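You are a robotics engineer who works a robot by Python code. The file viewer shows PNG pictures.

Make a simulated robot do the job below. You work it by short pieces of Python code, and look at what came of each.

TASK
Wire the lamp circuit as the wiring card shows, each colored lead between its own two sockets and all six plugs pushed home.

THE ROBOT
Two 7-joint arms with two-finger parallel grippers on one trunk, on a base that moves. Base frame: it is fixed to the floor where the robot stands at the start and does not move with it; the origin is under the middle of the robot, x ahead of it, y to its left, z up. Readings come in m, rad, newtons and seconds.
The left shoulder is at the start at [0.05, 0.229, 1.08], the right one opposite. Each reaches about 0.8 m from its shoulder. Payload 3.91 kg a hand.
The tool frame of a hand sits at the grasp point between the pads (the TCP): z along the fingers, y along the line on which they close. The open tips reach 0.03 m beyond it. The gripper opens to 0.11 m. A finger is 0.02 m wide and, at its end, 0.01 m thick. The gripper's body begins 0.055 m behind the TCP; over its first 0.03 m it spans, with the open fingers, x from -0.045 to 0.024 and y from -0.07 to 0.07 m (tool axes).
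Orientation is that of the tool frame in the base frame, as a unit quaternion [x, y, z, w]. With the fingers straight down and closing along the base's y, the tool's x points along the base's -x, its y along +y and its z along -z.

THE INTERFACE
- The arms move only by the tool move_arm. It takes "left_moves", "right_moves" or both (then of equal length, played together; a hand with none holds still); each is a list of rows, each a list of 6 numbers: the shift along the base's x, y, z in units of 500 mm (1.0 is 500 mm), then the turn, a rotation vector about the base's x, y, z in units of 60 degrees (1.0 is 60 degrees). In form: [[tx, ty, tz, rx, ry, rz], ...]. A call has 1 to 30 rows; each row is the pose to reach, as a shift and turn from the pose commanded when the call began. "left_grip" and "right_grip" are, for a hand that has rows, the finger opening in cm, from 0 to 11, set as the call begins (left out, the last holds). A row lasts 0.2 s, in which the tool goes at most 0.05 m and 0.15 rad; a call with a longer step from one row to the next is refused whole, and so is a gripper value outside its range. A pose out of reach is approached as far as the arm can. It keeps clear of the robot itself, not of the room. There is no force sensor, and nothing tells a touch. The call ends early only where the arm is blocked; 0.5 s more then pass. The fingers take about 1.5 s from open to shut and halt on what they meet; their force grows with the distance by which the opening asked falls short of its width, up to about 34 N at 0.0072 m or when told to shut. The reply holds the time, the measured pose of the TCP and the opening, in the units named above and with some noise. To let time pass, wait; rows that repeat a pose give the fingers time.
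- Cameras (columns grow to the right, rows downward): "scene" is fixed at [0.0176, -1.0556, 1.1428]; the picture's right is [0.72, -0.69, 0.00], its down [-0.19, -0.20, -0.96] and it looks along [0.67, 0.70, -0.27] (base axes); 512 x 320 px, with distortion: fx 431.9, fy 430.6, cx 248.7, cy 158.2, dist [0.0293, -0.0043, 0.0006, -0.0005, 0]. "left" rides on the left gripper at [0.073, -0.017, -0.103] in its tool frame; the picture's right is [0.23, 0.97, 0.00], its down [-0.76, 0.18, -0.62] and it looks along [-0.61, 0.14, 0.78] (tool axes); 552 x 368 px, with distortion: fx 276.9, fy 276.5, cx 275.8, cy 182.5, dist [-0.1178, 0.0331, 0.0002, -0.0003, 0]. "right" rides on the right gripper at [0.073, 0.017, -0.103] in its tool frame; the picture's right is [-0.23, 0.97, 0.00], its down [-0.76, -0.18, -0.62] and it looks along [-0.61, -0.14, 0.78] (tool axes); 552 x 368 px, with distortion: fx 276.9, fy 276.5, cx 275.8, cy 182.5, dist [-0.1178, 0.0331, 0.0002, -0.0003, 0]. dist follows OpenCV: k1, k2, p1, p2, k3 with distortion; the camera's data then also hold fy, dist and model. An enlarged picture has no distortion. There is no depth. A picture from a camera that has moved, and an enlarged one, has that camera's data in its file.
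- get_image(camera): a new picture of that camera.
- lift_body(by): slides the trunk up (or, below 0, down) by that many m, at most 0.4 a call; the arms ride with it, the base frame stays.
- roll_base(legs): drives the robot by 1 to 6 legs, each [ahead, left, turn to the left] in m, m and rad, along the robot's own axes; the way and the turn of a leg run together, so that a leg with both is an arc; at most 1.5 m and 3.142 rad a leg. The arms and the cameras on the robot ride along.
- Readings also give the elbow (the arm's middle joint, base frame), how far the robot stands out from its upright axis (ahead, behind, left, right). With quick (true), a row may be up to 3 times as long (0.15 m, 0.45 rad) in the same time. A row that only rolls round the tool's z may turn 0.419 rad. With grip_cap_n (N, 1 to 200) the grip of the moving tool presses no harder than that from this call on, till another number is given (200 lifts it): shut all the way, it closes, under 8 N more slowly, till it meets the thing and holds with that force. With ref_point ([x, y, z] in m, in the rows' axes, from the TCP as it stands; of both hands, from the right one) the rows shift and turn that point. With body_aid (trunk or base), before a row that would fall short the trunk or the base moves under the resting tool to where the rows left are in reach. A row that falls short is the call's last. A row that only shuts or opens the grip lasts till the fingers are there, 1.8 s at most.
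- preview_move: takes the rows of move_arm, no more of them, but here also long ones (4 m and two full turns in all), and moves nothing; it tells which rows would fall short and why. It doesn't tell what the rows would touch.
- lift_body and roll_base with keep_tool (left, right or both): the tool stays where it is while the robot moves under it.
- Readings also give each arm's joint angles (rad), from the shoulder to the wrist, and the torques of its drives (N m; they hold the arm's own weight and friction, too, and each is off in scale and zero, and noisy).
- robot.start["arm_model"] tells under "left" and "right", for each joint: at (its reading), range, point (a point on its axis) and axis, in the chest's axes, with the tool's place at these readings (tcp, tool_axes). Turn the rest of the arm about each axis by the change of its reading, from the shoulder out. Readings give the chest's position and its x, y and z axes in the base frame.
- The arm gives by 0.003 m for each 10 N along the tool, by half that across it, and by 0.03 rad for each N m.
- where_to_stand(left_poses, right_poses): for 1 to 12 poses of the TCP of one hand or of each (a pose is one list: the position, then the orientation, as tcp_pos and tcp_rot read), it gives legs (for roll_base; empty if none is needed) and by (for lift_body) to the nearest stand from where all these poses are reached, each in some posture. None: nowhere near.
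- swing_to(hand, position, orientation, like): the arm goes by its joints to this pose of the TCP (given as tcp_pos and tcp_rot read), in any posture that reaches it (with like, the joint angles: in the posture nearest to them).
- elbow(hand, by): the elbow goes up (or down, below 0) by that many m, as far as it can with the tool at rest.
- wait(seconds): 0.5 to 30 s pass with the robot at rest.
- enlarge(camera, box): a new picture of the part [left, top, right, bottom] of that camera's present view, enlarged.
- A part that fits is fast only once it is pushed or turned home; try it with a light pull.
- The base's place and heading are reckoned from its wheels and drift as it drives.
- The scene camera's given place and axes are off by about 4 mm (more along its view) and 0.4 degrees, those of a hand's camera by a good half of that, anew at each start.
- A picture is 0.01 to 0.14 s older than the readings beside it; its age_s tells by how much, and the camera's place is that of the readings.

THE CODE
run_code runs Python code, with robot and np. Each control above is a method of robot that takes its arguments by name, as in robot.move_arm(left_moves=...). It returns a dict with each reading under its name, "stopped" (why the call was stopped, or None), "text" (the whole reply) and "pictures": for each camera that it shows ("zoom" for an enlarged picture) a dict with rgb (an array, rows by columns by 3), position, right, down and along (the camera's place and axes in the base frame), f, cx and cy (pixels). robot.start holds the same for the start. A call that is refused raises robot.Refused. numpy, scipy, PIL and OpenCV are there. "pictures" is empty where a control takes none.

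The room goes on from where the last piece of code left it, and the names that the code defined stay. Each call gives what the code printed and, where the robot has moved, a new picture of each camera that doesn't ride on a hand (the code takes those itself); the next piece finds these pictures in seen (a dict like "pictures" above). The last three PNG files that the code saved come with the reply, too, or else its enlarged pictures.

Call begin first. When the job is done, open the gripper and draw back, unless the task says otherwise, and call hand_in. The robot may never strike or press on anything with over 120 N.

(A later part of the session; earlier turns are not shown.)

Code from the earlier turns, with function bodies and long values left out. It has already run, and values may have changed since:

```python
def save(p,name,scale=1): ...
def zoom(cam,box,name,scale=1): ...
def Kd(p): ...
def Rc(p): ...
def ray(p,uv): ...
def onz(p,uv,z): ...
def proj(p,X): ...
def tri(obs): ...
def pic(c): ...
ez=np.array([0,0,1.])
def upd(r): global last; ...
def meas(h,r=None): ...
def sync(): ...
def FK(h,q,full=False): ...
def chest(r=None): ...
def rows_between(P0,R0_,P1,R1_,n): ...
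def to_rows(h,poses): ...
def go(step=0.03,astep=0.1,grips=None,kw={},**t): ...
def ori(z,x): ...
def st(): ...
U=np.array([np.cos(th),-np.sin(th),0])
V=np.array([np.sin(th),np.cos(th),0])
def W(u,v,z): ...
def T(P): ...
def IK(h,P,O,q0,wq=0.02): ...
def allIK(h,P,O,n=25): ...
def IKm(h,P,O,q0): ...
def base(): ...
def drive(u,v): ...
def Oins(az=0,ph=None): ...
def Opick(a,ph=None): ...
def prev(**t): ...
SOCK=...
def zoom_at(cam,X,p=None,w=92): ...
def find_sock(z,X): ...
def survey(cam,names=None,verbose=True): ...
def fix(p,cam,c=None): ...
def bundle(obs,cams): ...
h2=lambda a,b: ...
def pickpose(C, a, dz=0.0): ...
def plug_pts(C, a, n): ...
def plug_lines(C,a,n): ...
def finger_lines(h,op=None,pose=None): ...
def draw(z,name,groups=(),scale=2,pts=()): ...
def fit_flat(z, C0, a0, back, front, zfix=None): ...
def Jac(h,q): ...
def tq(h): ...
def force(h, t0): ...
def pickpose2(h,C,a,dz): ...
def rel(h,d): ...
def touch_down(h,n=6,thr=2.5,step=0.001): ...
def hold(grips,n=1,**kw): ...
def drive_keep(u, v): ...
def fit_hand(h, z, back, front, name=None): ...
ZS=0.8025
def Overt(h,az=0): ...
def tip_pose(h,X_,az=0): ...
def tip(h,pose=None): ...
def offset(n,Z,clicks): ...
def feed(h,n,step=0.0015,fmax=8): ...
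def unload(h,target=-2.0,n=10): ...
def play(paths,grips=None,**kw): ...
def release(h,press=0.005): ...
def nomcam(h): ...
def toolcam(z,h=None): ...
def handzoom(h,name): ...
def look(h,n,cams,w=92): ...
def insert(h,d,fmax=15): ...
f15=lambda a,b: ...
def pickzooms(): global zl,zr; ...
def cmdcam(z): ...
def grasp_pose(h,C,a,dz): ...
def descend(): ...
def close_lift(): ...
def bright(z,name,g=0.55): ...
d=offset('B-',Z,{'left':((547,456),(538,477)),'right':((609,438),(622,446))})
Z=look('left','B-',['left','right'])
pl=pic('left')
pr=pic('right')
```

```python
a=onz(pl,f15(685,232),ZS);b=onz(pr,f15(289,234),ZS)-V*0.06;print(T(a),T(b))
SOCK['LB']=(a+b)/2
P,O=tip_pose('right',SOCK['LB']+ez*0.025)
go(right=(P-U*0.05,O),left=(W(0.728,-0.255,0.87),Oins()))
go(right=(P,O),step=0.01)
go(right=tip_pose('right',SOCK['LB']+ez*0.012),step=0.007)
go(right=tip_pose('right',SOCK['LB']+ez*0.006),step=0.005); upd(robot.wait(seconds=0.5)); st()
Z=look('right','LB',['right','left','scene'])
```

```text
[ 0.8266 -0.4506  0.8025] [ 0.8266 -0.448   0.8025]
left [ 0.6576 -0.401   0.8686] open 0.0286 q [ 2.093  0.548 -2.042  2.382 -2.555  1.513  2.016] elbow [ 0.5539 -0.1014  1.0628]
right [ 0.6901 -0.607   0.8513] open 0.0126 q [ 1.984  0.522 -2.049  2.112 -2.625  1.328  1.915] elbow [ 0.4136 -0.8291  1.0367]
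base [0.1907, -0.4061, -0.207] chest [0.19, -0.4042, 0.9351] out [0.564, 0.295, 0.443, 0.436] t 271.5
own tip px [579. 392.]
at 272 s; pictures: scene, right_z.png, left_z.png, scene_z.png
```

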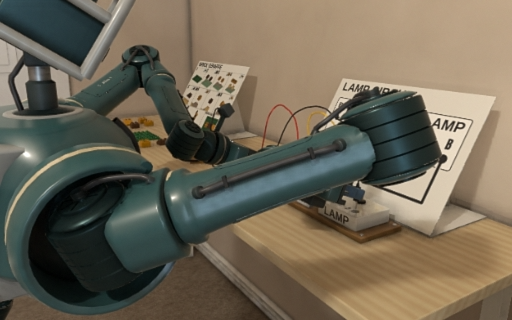

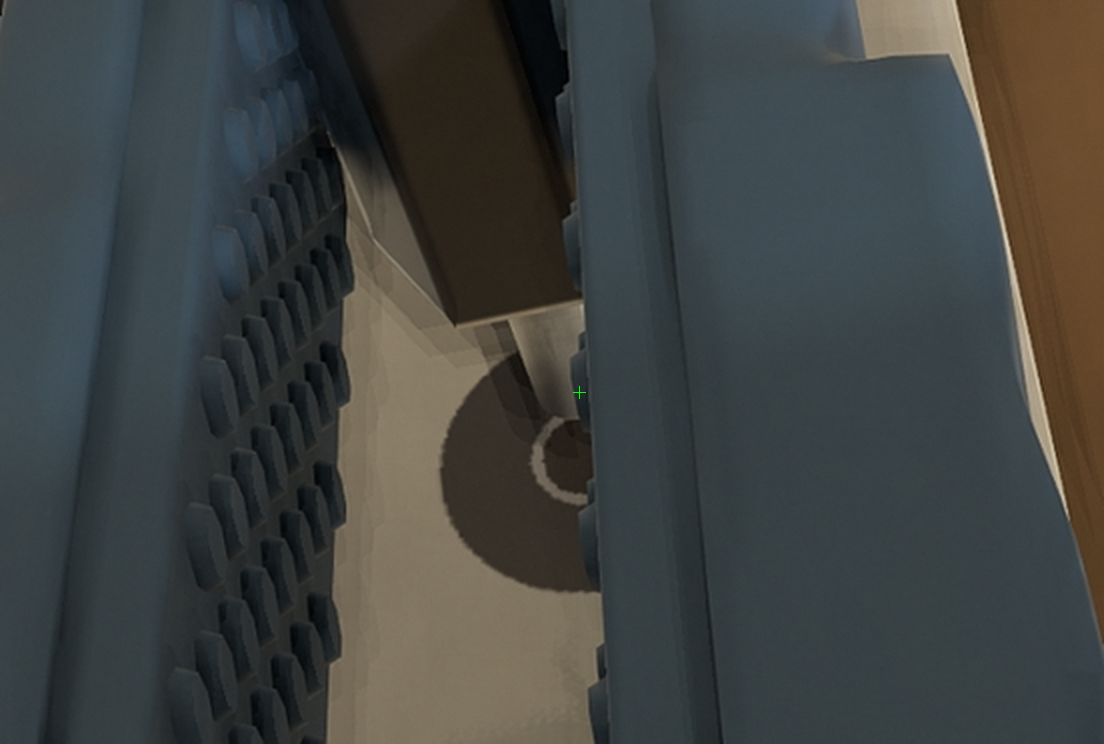

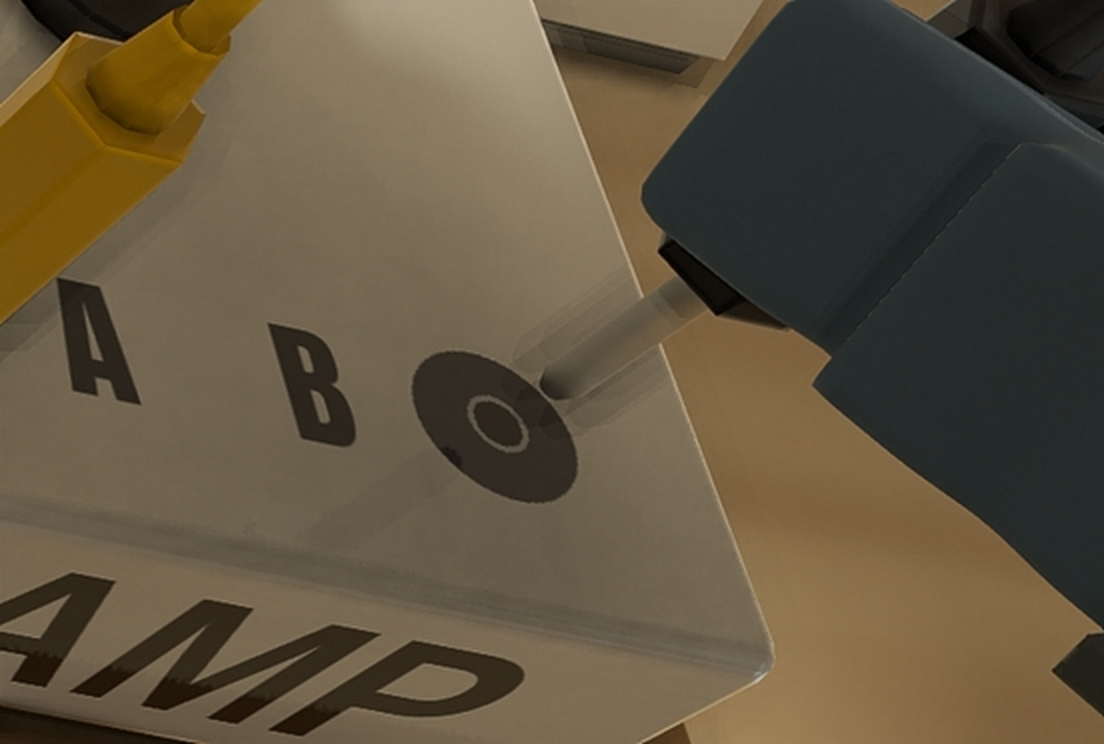

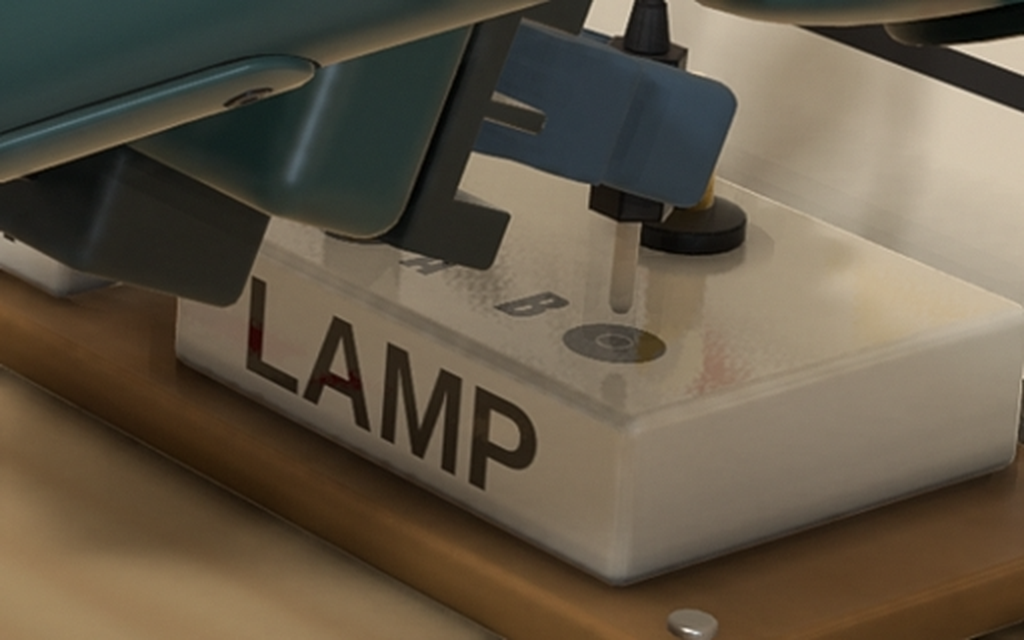

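```python
d=offset('LB',Z,{'right':((577,394),(580,458)),'left':((551,387),(498,424)),'scene':((621,312),(614,342))})
go(right=rel('right',-d+ez*0.002)); upd(robot.wait(seconds=0.5))
Z=look('right','LB',['right','left','scene'])
```

```text
tip - socket (u,v,z) mm [ 0.61 -0.77  5.54] res [-0.6   0.92  0.24 -0.02  0.87 -0.15]
own tip px [567. 435.]
at 273 s; pictures: scene, right_z.png, left_z.png, scene_z.png
```

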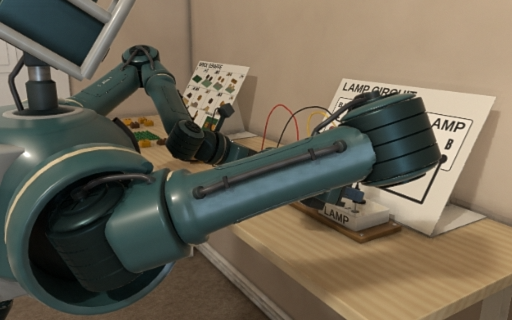

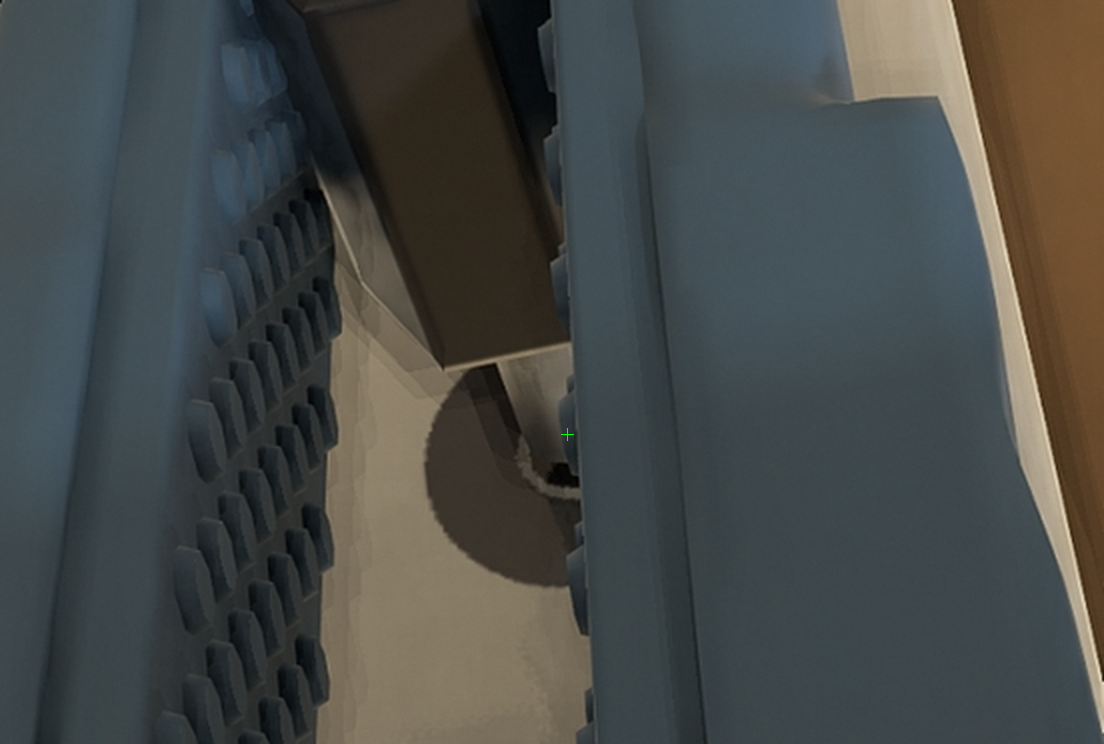

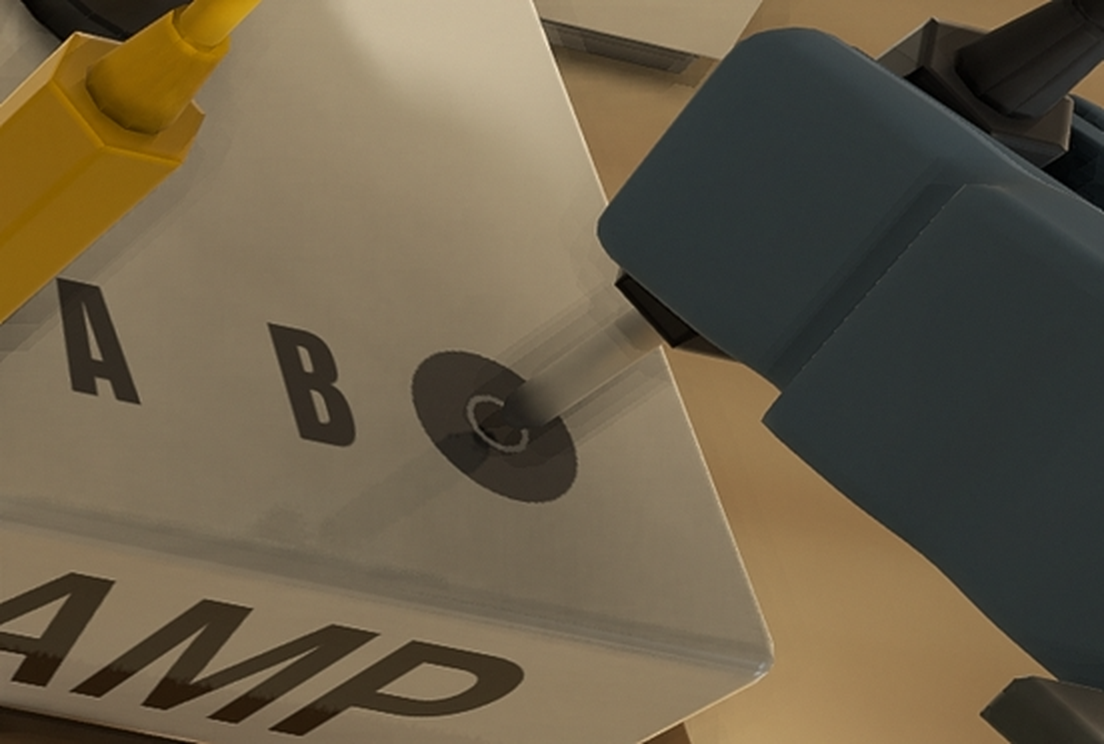

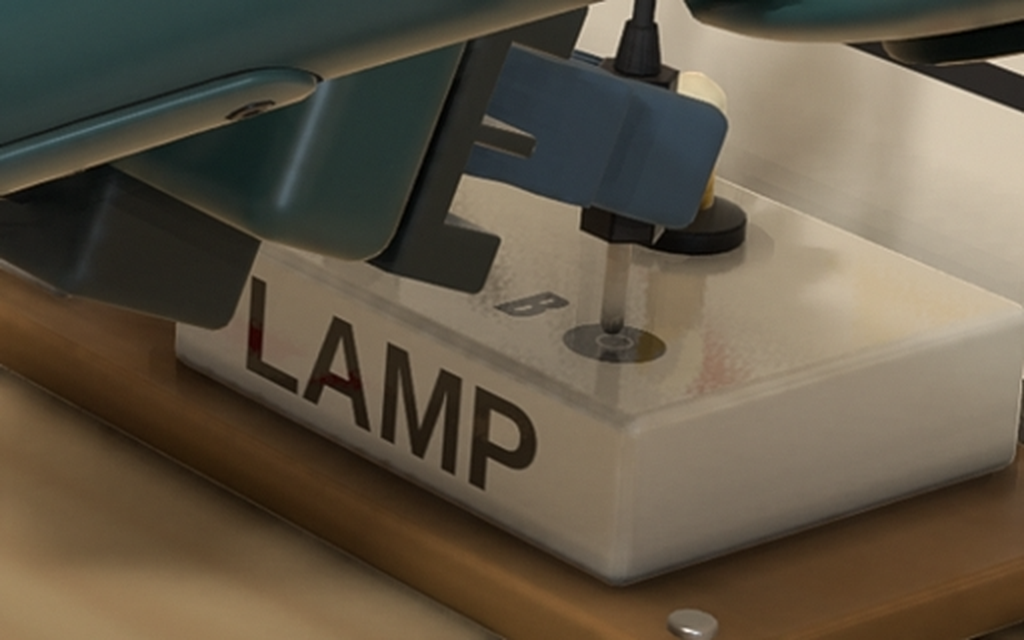

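```python
d=offset('LB',Z,{'right':((565,436),(566,451)),'left':((513,417),(498,424)),'scene':((612,332),(614,342))})
ok=insert('right',d)
Z=look('right','LB',['scene'])
```

```text
tip - socket (u,v,z) mm [-0.38 -0.03  1.86] res [-0.92  0.97  0.65 -0.2   0.94  0.11]
cmd 1.5 depth -0.5 F [-2.5 -1.   1.3] 0.0126
cmd 3.0 depth 1.4 F [-2.4 -1.3  1.6] 0.0126
cmd 4.5 depth 1.9 F [-2.1 -1.7  1.7] 0.0126
cmd 6.0 depth 4.7 F [-1.  -1.5  2.2] 0.0126
cmd 7.5 depth 5.0 F [ 0.6 -2.2  3. ] 0.0126
cmd 9.0 depth 5.9 F [-0.2 -1.8  3.6] 0.0126
cmd 10.5 depth 8.5 F [-1.4 -1.9  3.8] 0.0126
cmd 12.0 depth 10.0 F [-0.7 -1.3  3.7] 0.0126
cmd 13.5 depth 12.4 F [-0.7 -1.   4.4] 0.0126
cmd 15.0 depth 12.7 F [-1.1 -1.3  6. ] 0.0126
cmd 16.5 depth 12.9 F [-0.2 -1.3  7.1] 0.0126
cmd 18.0 depth 13.8 F [-1.2 -1.7  8.8] 0.0126
cmd 19.5 depth 14.3 F [-0.9 -1.9  9.8] 0.0126
cmd 21.0 depth 16.9 F [-0.  -0.6  9.1] 0.0126
cmd 22.5 depth 17.4 F [0.5 0.1 8.8] 0.0126
cmd 24.0 depth 18.2 F [0.5 0.2 9.6] 0.0126
cmd 25.5 depth 18.2 F [-0.3 -0.5 12.2] 0.0126
cmd 27.0 depth 18.2 F [-0.2 -0.5 15.4] 0.0126
at 282 s; pictures: scene, scene_z.png
```

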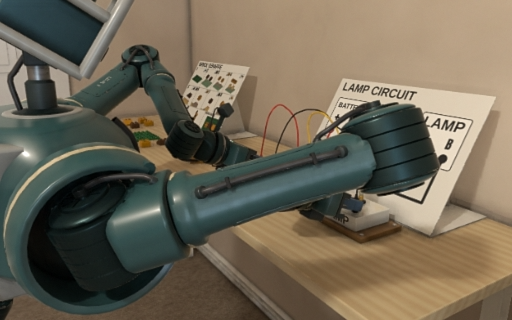

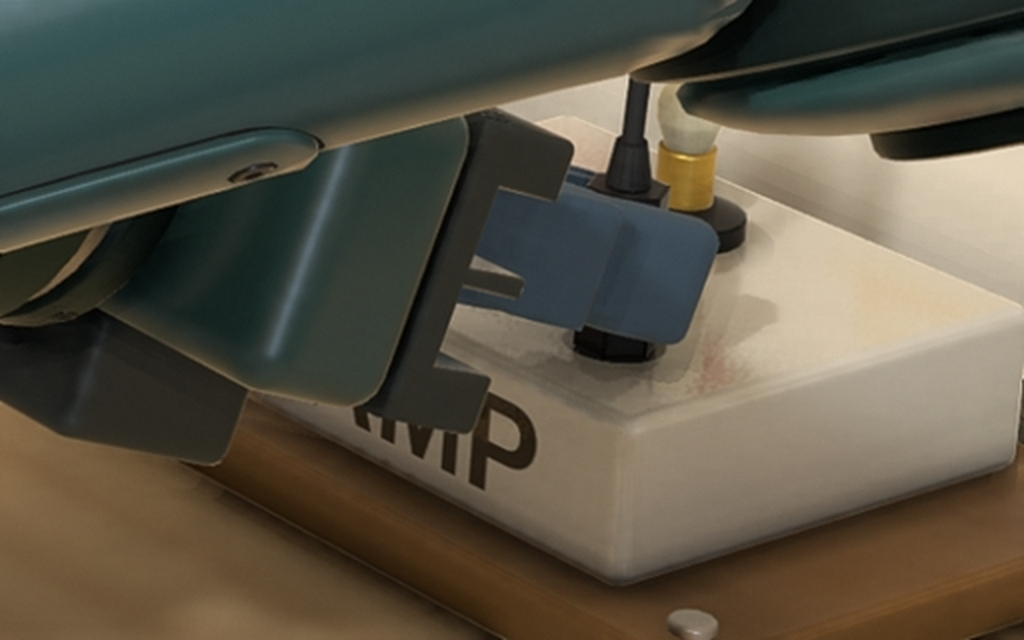

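```python
feed('right',1); unload('right',-2); release('right',0.005)
go(right=(W(0.73,-0.46,0.875),Oins()),left=(W(0.73,-0.255,0.875),Oins()))
drive_keep(0.12,-0.355)
hold({'left':11,'right':11},n=3)
drive_keep(0.10,-0.15); upd(robot.wait(seconds=3))
zoom('scene',[235,95,405,240],'s0.png',2)
zoom('scene',[243,150,328,203],'s1.png',2)
zoom('scene',[295,170,380,223],'s2.png',2)
```

```text
right cmd mm 28.5 tip-z -18.1 F [-0.4 -0.6 17.1] 0.0126
right cmd mm 25.5 tip-z -18.1 F [ 1.6  0.3 11.8]
right cmd mm 22.5 tip-z -18.1 F [1.4 0.7 8.6]
right cmd mm 19.5 tip-z -18.0 F [1.4 1.1 1.7]
right cmd mm 18.2 tip-z -18.0 F [1.9 1.7 0. ]
right cmd mm 17.5 tip-z -18.0 F [1.9 1.6 0. ]
right cmd mm 16.8 tip-z -18.0 F [ 2.1  2.  -1.4]
F [1.2 1.3 6.1]
F [0.  0.1 1.9]
left [ 0.5135 -0.3683  0.8737] open 0.0286 q [ 2.096  0.552 -2.035  2.375 -2.546  1.506  2.005] elbow [ 0.4058 -0.0639  1.0655]
right [ 0.4695 -0.5691  0.8733] open 0.0285 q [ 2.056  0.586 -1.995  2.379 -2.557  1.515  1.951] elbow [ 0.249  -0.8074  1.0541]
base [0.0462, -0.3698, -0.214] chest [0.0434, -0.3702, 0.9354] out [0.491, 0.295, 0.444, 0.453] t 291.4
base uv [ 0.1224 -0.352   0.    ]
left [ 0.534  -0.1664  0.8734] open 0.11 q [ 2.098  0.552 -2.035  2.375 -2.546  1.506  2.005] elbow [0.4305 0.1389 1.0653]
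right [ 0.4907 -0.3667  0.8751] open 0.1101 q [ 2.056  0.586 -1.995  2.379 -2.557  1.515  1.951] elbow [ 0.2697 -0.606   1.0501]
base [0.0667, -0.1677, -0.212] chest [0.0635, -0.167, 0.9358] out [0.491, 0.295, 0.444, 0.453] t 296.2
base uv [ 0.1003 -0.1501  0.    ]
at 299 s; pictures: scene, s0.png, s1.png, s2.png
```

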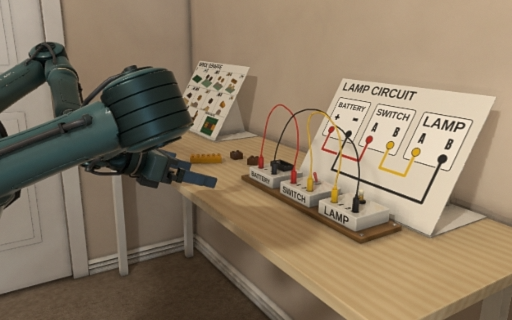

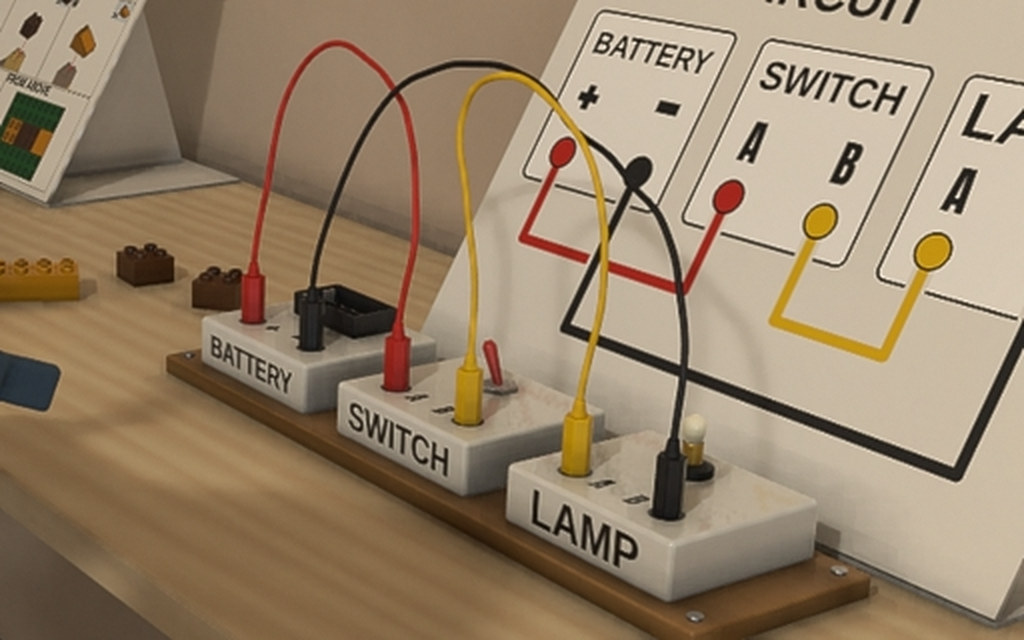

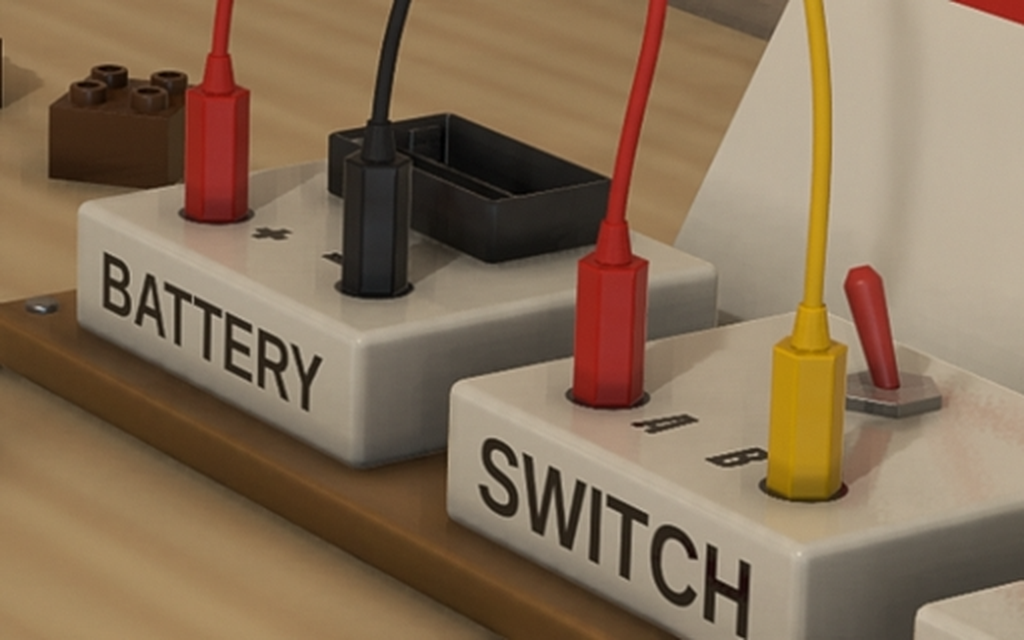

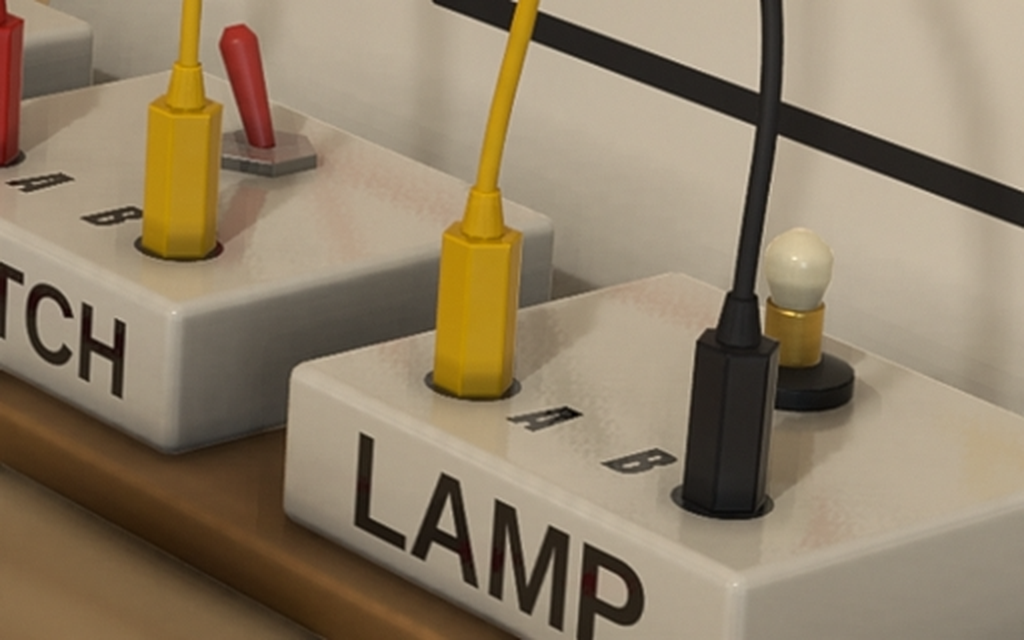

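```python
drive_keep(-0.08,-0.10)
upd(robot.lift_body(by=0.14)); sync(); upd(robot.wait(seconds=5))
zoom('scene',[90,100,260,206],'s1.png',2)
zoom('scene',[235,150,405,256],'s2.png',2)
```

```text
left [ 0.3691 -0.0787  0.8749] open 0.11 q [ 2.096  0.552 -2.035  2.375 -2.546  1.506  2.005] elbow [0.2638 0.2229 1.0666]
right [ 0.325  -0.2799  0.8753] open 0.1101 q [ 2.056  0.586 -1.995  2.379 -2.557  1.515  1.951] elbow [ 0.1002 -0.5204  1.0548]
base [-0.102, -0.0816, -0.212] chest [-0.101, -0.0821, 0.9369] out [0.491, 0.295, 0.444, 0.453] t 301.5
base uv [-0.0827 -0.1011  0.    ]
at 309 s; pictures: scene, s1.png, s2.png
```

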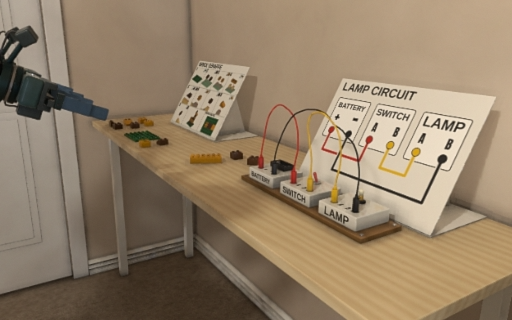

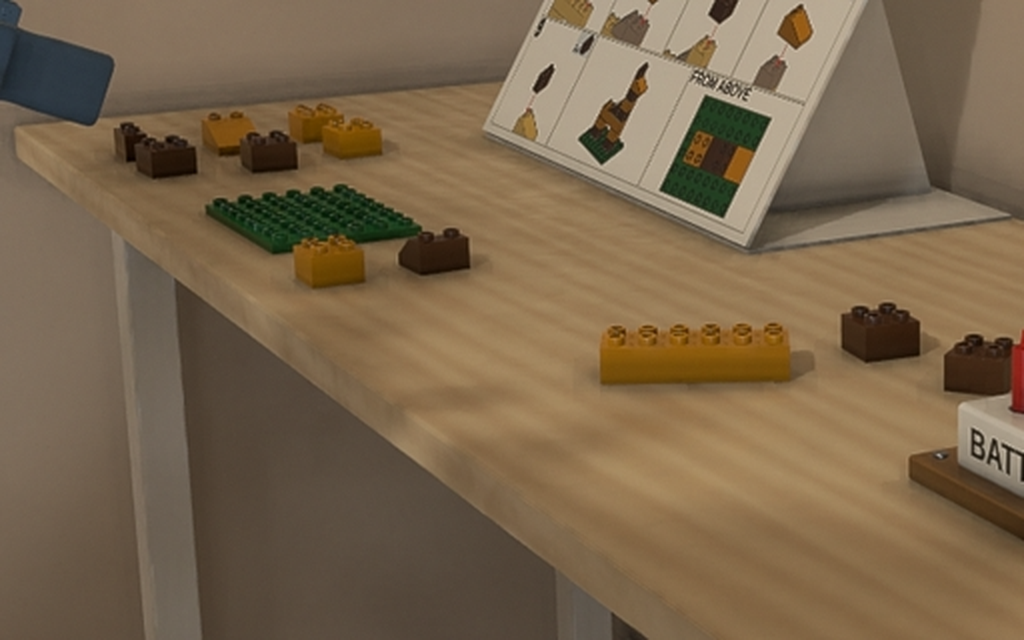

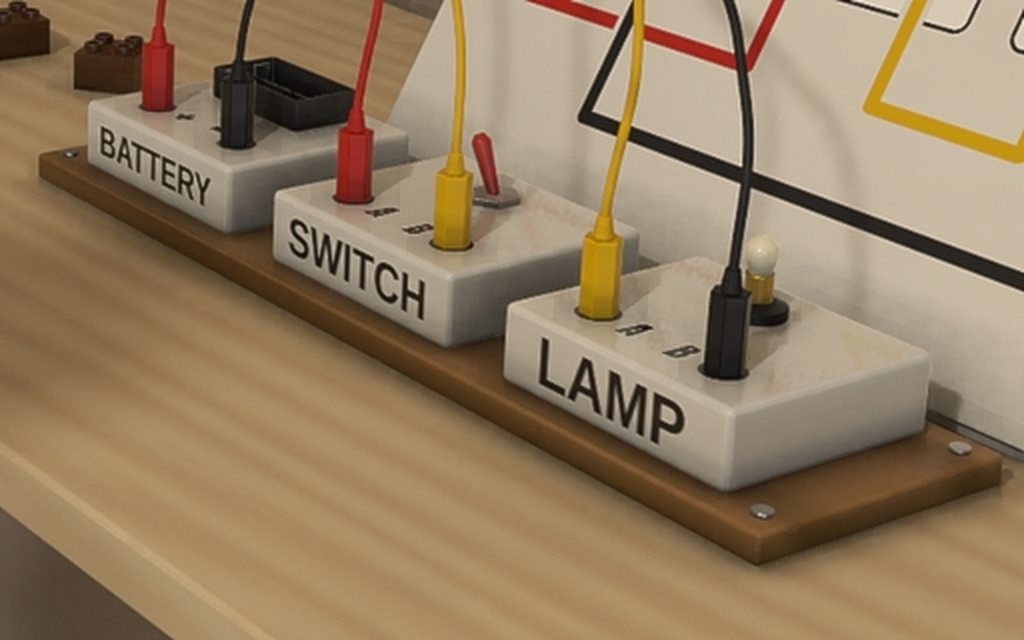

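Request:
hand_in()

```text
Handed in.
```

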